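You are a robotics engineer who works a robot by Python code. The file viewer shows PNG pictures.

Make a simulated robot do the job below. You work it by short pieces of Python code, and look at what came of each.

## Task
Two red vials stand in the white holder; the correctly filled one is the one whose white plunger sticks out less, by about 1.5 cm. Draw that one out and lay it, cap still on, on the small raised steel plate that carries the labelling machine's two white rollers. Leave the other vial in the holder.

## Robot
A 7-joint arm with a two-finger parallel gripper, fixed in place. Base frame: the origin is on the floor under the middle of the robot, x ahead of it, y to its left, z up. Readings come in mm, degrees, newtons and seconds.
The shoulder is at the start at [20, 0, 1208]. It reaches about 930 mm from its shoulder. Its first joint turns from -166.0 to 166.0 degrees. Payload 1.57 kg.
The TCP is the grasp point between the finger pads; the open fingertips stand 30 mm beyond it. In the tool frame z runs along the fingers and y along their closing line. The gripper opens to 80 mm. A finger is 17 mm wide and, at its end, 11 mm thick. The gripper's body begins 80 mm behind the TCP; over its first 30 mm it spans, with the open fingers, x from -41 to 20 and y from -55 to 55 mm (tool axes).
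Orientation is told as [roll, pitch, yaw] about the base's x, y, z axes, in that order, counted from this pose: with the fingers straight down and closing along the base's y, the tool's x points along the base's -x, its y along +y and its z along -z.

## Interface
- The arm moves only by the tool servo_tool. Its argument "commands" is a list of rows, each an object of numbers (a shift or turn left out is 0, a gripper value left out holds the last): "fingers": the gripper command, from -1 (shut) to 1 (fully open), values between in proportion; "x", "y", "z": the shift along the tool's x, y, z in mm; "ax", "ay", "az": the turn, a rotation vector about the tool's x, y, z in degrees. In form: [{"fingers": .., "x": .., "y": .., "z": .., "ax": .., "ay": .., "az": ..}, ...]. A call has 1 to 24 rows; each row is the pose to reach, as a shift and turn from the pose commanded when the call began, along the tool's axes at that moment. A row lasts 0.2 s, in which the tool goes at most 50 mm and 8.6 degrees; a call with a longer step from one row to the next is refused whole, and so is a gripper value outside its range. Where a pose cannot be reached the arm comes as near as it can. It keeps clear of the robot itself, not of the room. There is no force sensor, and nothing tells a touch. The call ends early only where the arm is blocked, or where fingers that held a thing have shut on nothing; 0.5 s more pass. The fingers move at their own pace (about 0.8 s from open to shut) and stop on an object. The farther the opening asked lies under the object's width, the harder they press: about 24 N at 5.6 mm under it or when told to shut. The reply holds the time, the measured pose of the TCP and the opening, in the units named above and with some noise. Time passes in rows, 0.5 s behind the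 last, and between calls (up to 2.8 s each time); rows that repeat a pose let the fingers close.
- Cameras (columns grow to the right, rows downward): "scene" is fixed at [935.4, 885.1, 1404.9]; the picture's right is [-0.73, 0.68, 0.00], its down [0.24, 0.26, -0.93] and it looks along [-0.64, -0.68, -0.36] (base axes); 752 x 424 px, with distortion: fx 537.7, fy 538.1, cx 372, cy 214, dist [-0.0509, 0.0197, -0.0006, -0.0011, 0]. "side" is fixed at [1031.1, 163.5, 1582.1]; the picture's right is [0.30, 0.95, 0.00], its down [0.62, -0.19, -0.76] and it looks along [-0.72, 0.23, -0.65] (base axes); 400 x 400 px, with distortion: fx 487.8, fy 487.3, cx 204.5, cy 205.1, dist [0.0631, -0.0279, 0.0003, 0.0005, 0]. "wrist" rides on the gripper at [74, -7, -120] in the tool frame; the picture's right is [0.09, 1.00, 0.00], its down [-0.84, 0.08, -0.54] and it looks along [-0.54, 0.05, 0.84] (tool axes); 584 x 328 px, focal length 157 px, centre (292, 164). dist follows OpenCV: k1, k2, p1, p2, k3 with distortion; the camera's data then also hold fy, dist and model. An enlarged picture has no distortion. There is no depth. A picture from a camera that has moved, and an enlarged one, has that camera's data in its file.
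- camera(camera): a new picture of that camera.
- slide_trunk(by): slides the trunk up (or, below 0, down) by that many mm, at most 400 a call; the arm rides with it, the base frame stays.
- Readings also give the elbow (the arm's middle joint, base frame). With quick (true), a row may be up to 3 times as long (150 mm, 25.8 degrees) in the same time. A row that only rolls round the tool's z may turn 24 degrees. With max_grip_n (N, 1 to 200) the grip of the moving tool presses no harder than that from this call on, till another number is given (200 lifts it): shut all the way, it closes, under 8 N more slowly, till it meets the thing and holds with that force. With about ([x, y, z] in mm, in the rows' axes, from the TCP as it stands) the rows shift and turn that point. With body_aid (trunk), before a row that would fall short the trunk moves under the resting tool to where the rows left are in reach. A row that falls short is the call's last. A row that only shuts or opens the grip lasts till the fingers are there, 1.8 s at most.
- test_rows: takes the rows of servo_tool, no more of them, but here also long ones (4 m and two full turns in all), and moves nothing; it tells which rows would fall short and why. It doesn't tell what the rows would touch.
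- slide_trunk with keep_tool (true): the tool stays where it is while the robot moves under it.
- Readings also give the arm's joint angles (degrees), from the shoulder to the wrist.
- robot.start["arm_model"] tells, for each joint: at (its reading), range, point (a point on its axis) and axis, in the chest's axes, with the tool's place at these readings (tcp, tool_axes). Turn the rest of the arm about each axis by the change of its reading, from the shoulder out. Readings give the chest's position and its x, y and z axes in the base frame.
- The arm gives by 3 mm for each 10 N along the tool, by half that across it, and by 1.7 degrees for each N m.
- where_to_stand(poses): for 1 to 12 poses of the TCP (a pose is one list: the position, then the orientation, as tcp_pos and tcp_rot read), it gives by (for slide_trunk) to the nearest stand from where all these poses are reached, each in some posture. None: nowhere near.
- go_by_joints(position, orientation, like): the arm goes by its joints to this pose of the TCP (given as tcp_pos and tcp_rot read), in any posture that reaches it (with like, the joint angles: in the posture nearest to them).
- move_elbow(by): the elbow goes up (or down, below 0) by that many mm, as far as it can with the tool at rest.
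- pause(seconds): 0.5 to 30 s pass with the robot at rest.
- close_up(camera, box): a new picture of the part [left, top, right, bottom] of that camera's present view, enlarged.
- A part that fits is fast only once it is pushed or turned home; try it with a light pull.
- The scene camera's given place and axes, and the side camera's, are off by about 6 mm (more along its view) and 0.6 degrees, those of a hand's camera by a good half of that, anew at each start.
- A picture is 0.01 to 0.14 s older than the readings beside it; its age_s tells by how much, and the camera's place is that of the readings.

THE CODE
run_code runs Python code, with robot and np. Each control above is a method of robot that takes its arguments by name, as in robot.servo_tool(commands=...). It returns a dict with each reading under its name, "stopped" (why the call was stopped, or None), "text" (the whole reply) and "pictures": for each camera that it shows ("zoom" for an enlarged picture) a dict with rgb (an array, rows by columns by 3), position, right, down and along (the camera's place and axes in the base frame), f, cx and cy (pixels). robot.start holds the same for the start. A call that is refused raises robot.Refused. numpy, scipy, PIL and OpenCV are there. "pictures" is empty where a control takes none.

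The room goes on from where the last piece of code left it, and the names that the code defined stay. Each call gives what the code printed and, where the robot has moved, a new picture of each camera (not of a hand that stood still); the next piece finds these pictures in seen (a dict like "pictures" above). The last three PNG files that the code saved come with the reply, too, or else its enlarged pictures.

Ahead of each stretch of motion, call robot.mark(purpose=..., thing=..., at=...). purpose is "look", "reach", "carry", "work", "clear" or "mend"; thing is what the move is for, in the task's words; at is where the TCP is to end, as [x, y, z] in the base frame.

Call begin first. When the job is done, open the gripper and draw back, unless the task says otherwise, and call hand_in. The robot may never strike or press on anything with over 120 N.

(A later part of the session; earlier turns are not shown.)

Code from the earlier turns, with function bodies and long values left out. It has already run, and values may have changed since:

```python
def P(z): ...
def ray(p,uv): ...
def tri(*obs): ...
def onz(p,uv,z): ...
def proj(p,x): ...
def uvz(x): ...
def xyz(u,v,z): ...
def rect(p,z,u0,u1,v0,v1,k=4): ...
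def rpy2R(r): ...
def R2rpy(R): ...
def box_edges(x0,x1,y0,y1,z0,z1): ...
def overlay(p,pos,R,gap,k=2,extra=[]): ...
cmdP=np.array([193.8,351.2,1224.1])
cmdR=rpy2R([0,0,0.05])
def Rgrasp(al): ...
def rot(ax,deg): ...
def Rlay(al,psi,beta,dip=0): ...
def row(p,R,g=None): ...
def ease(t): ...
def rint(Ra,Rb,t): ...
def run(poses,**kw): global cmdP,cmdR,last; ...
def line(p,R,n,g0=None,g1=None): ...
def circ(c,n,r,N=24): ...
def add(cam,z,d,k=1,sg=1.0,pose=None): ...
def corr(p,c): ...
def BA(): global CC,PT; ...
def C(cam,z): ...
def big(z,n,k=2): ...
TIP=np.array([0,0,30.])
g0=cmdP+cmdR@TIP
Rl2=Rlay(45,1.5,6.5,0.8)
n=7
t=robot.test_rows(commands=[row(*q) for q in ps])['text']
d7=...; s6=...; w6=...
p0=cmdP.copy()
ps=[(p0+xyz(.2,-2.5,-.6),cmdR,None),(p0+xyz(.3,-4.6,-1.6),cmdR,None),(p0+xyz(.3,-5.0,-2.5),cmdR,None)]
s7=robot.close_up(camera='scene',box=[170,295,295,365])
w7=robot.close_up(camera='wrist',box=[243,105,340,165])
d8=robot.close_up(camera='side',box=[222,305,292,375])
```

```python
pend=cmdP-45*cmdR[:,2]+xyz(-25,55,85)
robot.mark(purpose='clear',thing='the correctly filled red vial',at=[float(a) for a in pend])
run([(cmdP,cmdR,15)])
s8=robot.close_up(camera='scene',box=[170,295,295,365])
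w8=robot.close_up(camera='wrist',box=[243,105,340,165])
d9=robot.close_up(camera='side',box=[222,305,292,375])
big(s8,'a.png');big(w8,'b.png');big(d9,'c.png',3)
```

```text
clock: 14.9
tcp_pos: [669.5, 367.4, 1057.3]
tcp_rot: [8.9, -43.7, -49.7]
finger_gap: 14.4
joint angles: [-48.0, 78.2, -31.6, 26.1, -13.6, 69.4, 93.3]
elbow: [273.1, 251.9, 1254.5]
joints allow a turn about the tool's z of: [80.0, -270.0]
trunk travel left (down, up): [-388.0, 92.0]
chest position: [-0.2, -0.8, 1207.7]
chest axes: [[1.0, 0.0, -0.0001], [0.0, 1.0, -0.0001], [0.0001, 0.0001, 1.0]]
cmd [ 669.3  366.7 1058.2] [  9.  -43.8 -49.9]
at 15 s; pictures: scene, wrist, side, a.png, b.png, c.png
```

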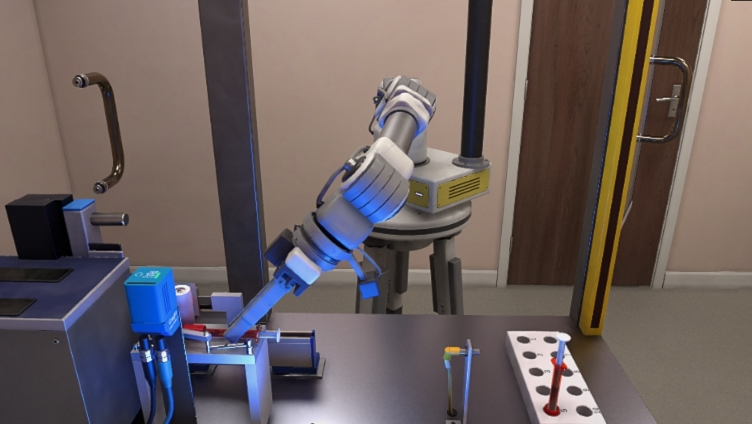

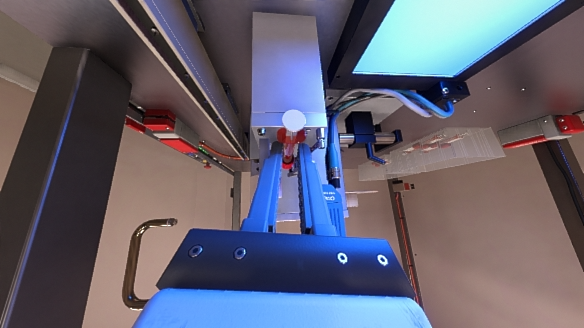

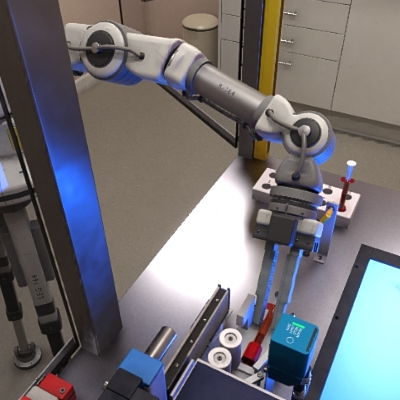

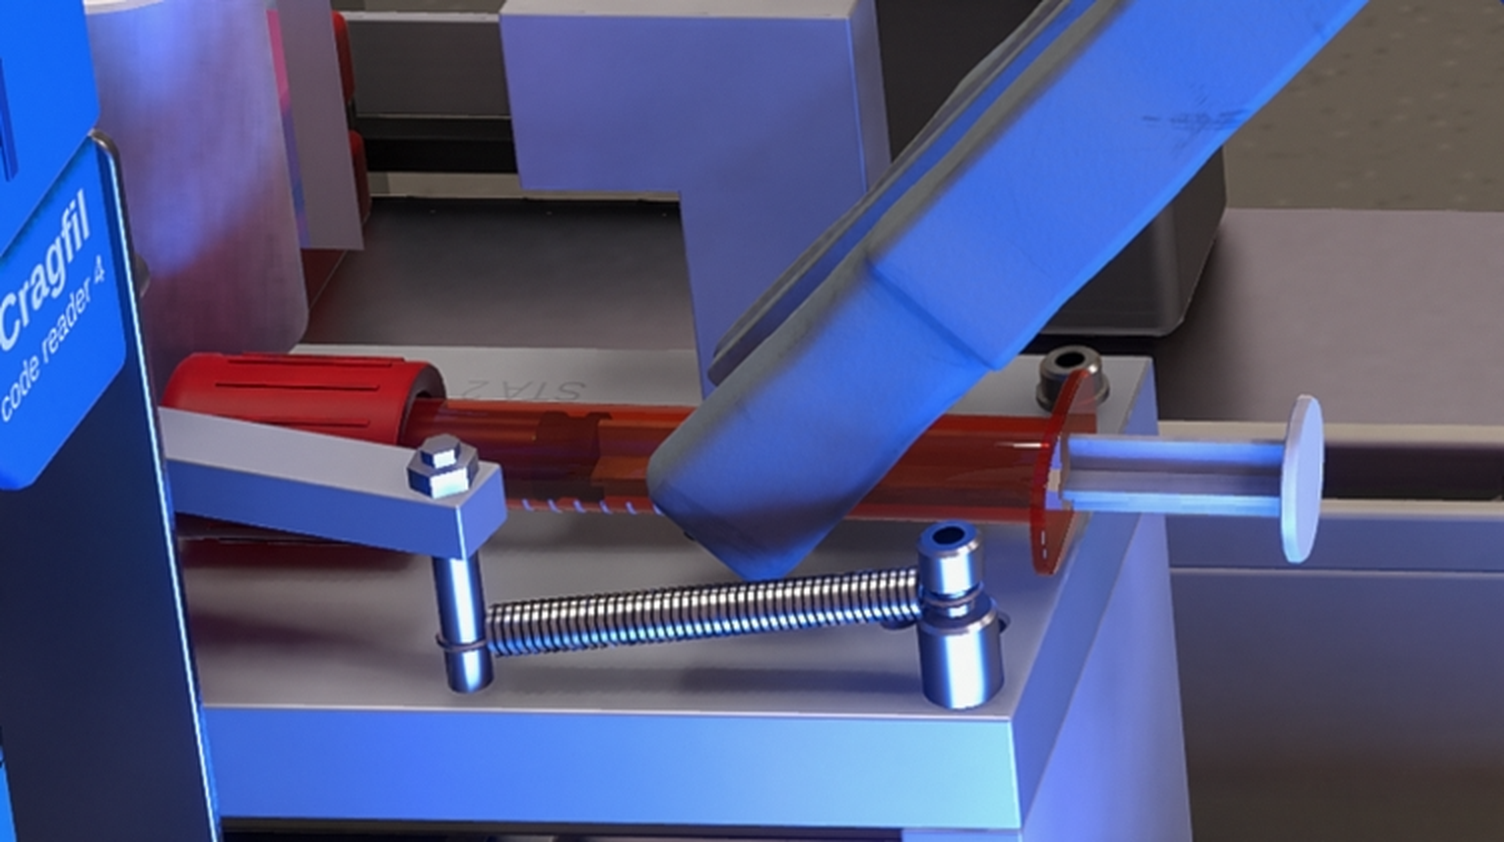

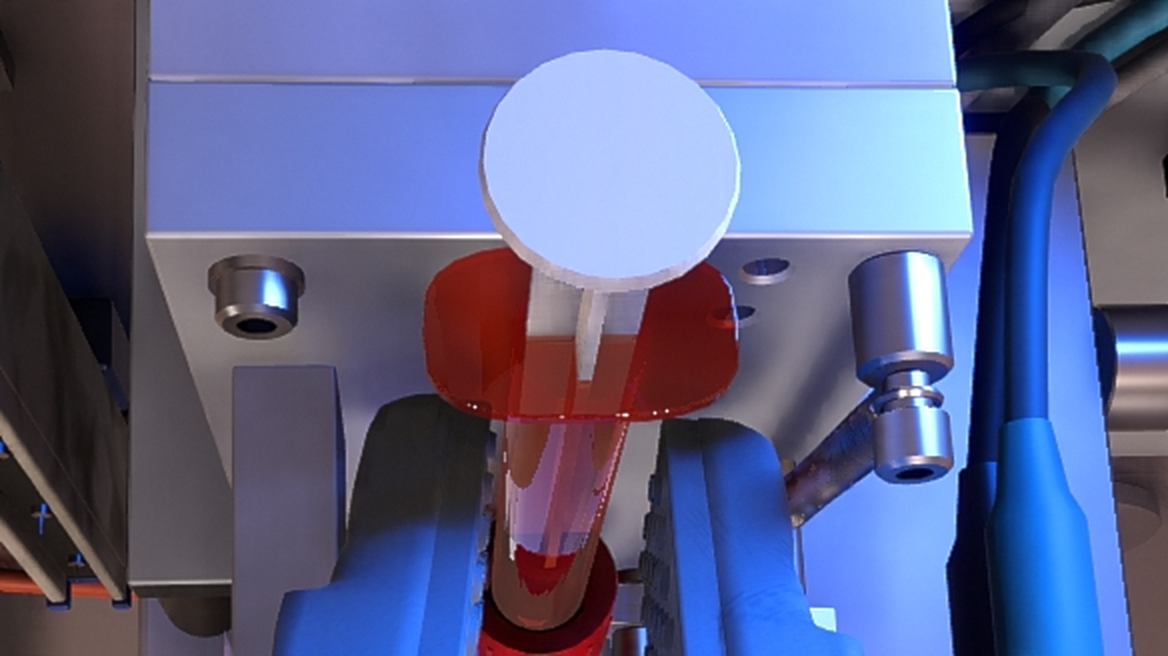

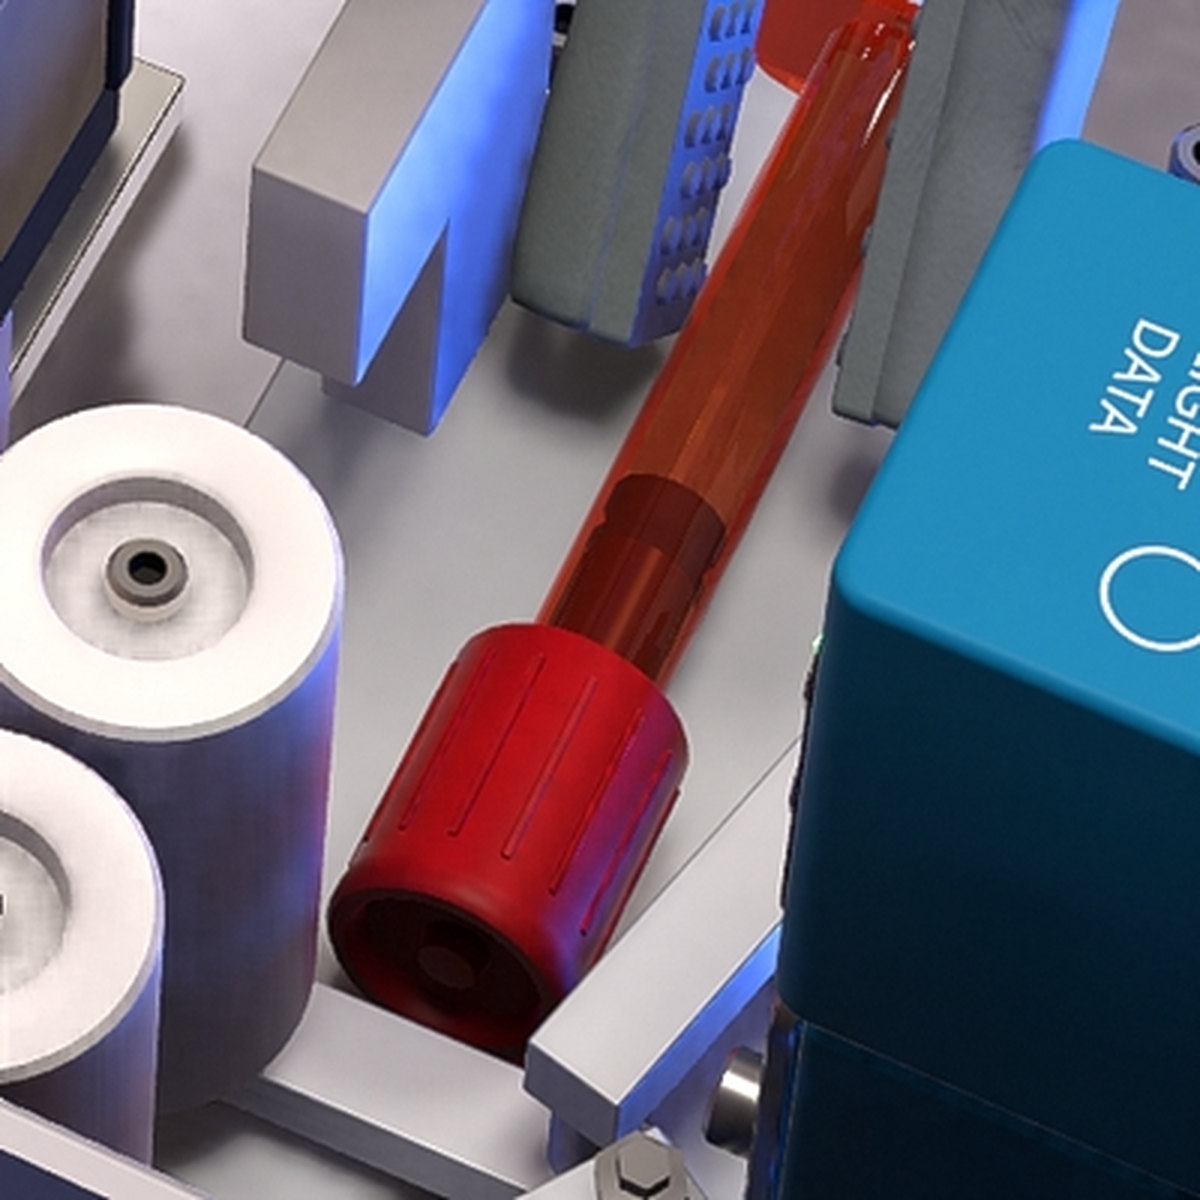

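```python
p0=cmdP.copy();dr=-cmdR[:,2]-0.2*cmdR[:,0]
Bq=[p0,p0+45*dr,p0+90*dr,pend];n=10;ps=[]
for i in range(1,n+1):
    t=ease(i/n);p=(1-t)**3*Bq[0]+3*(1-t)**2*t*Bq[1]+3*(1-t)*t*t*Bq[2]+t**3*Bq[3]
    g=None if i<7 else 15+65*(i-6)/4
    ps.append((p,cmdR,g));print(uvz(p+cmdR@TIP),g)
t=robot.test_rows(commands=[row(*q) for q in ps])['text'];print(t)
if t.startswith('every'):
    run(ps)
    s9=robot.close_up(camera='scene',box=[170,295,295,365])
    d10=robot.close_up(camera='side',box=[215,285,305,375])
    s10=robot.close_up(camera='scene',box=[480,290,630,424])
    big(s9,'a.png');big(d10,'b.png');big(s10,'c.png',1)
```

```text
[ 735.1 -232.7 1040. ] None
[ 733.9 -227.  1048.7] None
[ 732.1 -218.6 1061.6] None
[ 729.6 -208.1 1077.3] None
[ 726.2 -196.1 1094.5] None
[ 721.9 -183.4 1111.8] None
[ 716.8 -170.7 1127.9] 31.25
[ 711.7 -159.6 1141.3] 47.5
[ 707.7 -151.6 1150.5] 63.75
[ 706.1 -148.5 1153.9] 80.0
every row is in reach
clock: 17.4
tcp_pos: [586.7, 405.6, 1175.5]
tcp_rot: [9.3, -43.5, -50.0]
finger_gap: 80.1
joint angles: [-59.7, 61.9, -33.3, 41.5, -15.5, 73.9, 94.2]
elbow: [203.9, 274.8, 1354.8]
joints allow a turn about the tool's z of: [90.0, -280.0]
trunk travel left (down, up): [-388.0, 92.0]
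chest position: [-0.3, -0.9, 1207.7]
chest axes: [[1.0, 0.0, 0.0], [0.0, 1.0, 0.0], [0.0, 0.0, 1.0]]
cmd [ 587.5  406.9 1175.2] [  9.  -43.8 -49.9]
at 17 s; pictures: scene, wrist, side, a.png, b.png, c.png
```

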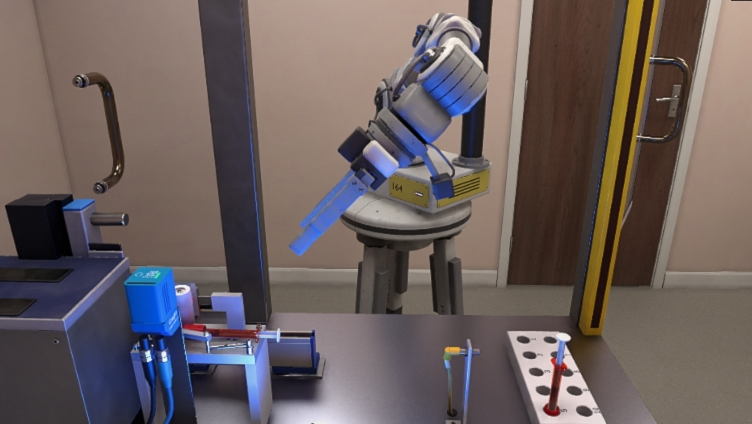

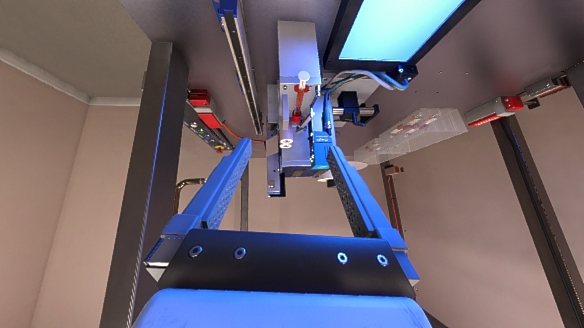

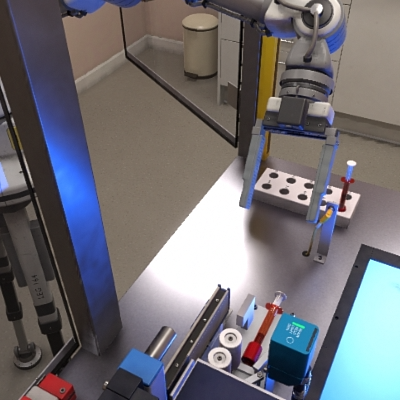

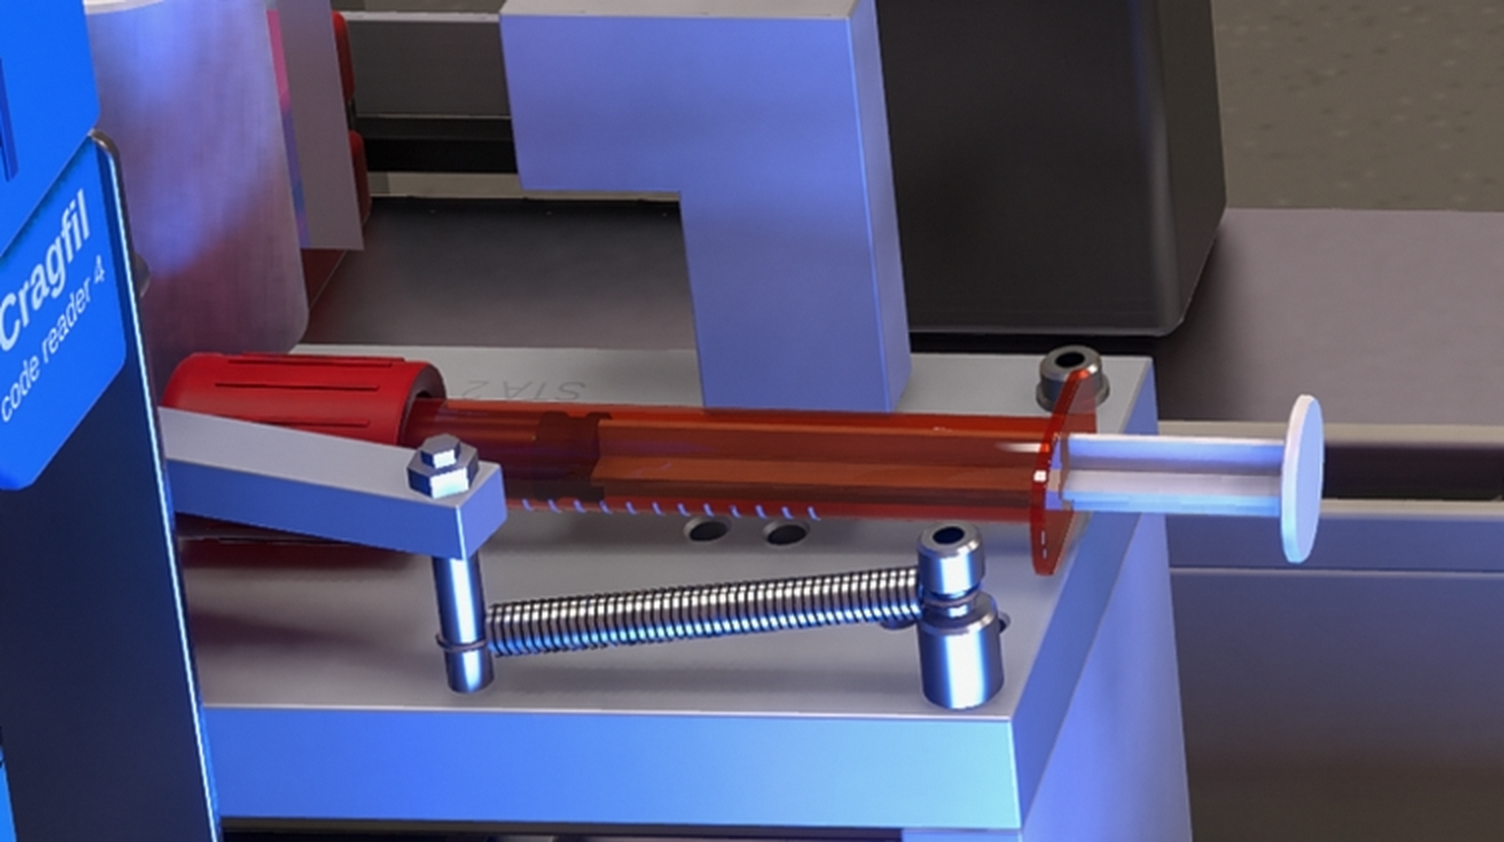

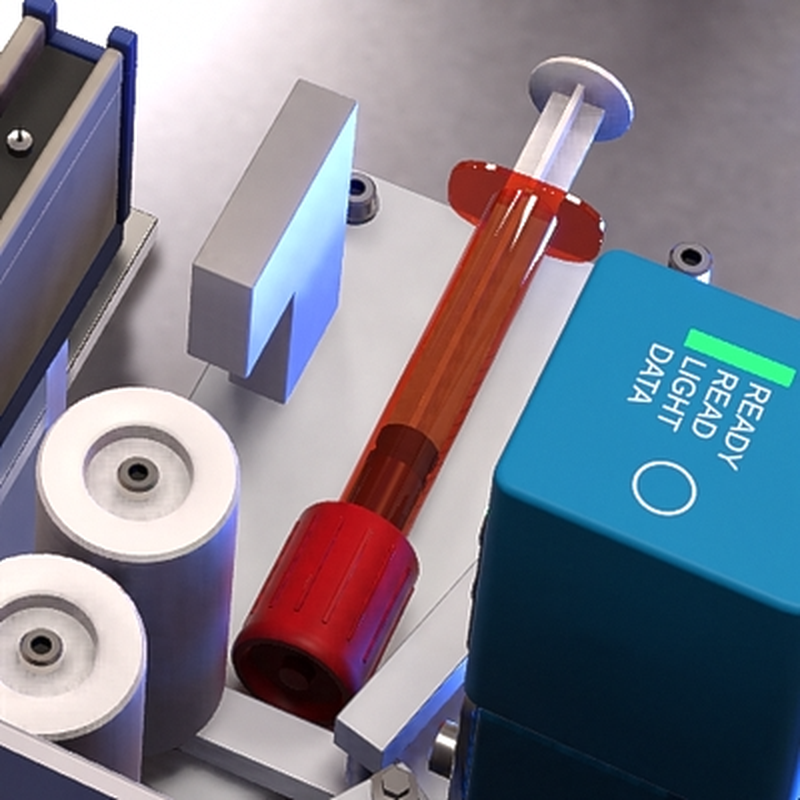

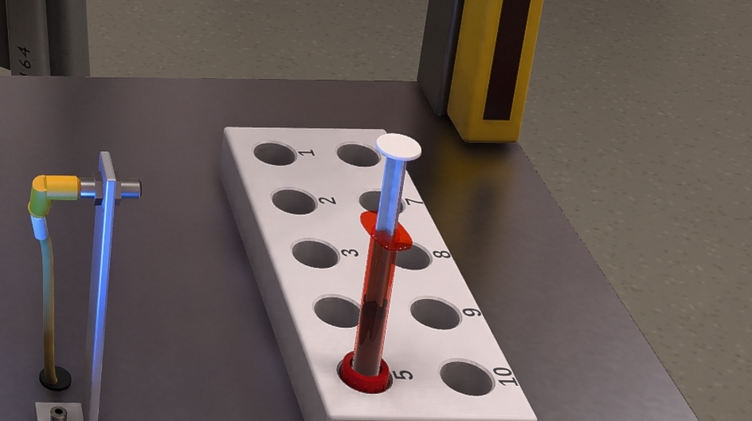

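Request:
hand_in()

```text
Handed in.
```

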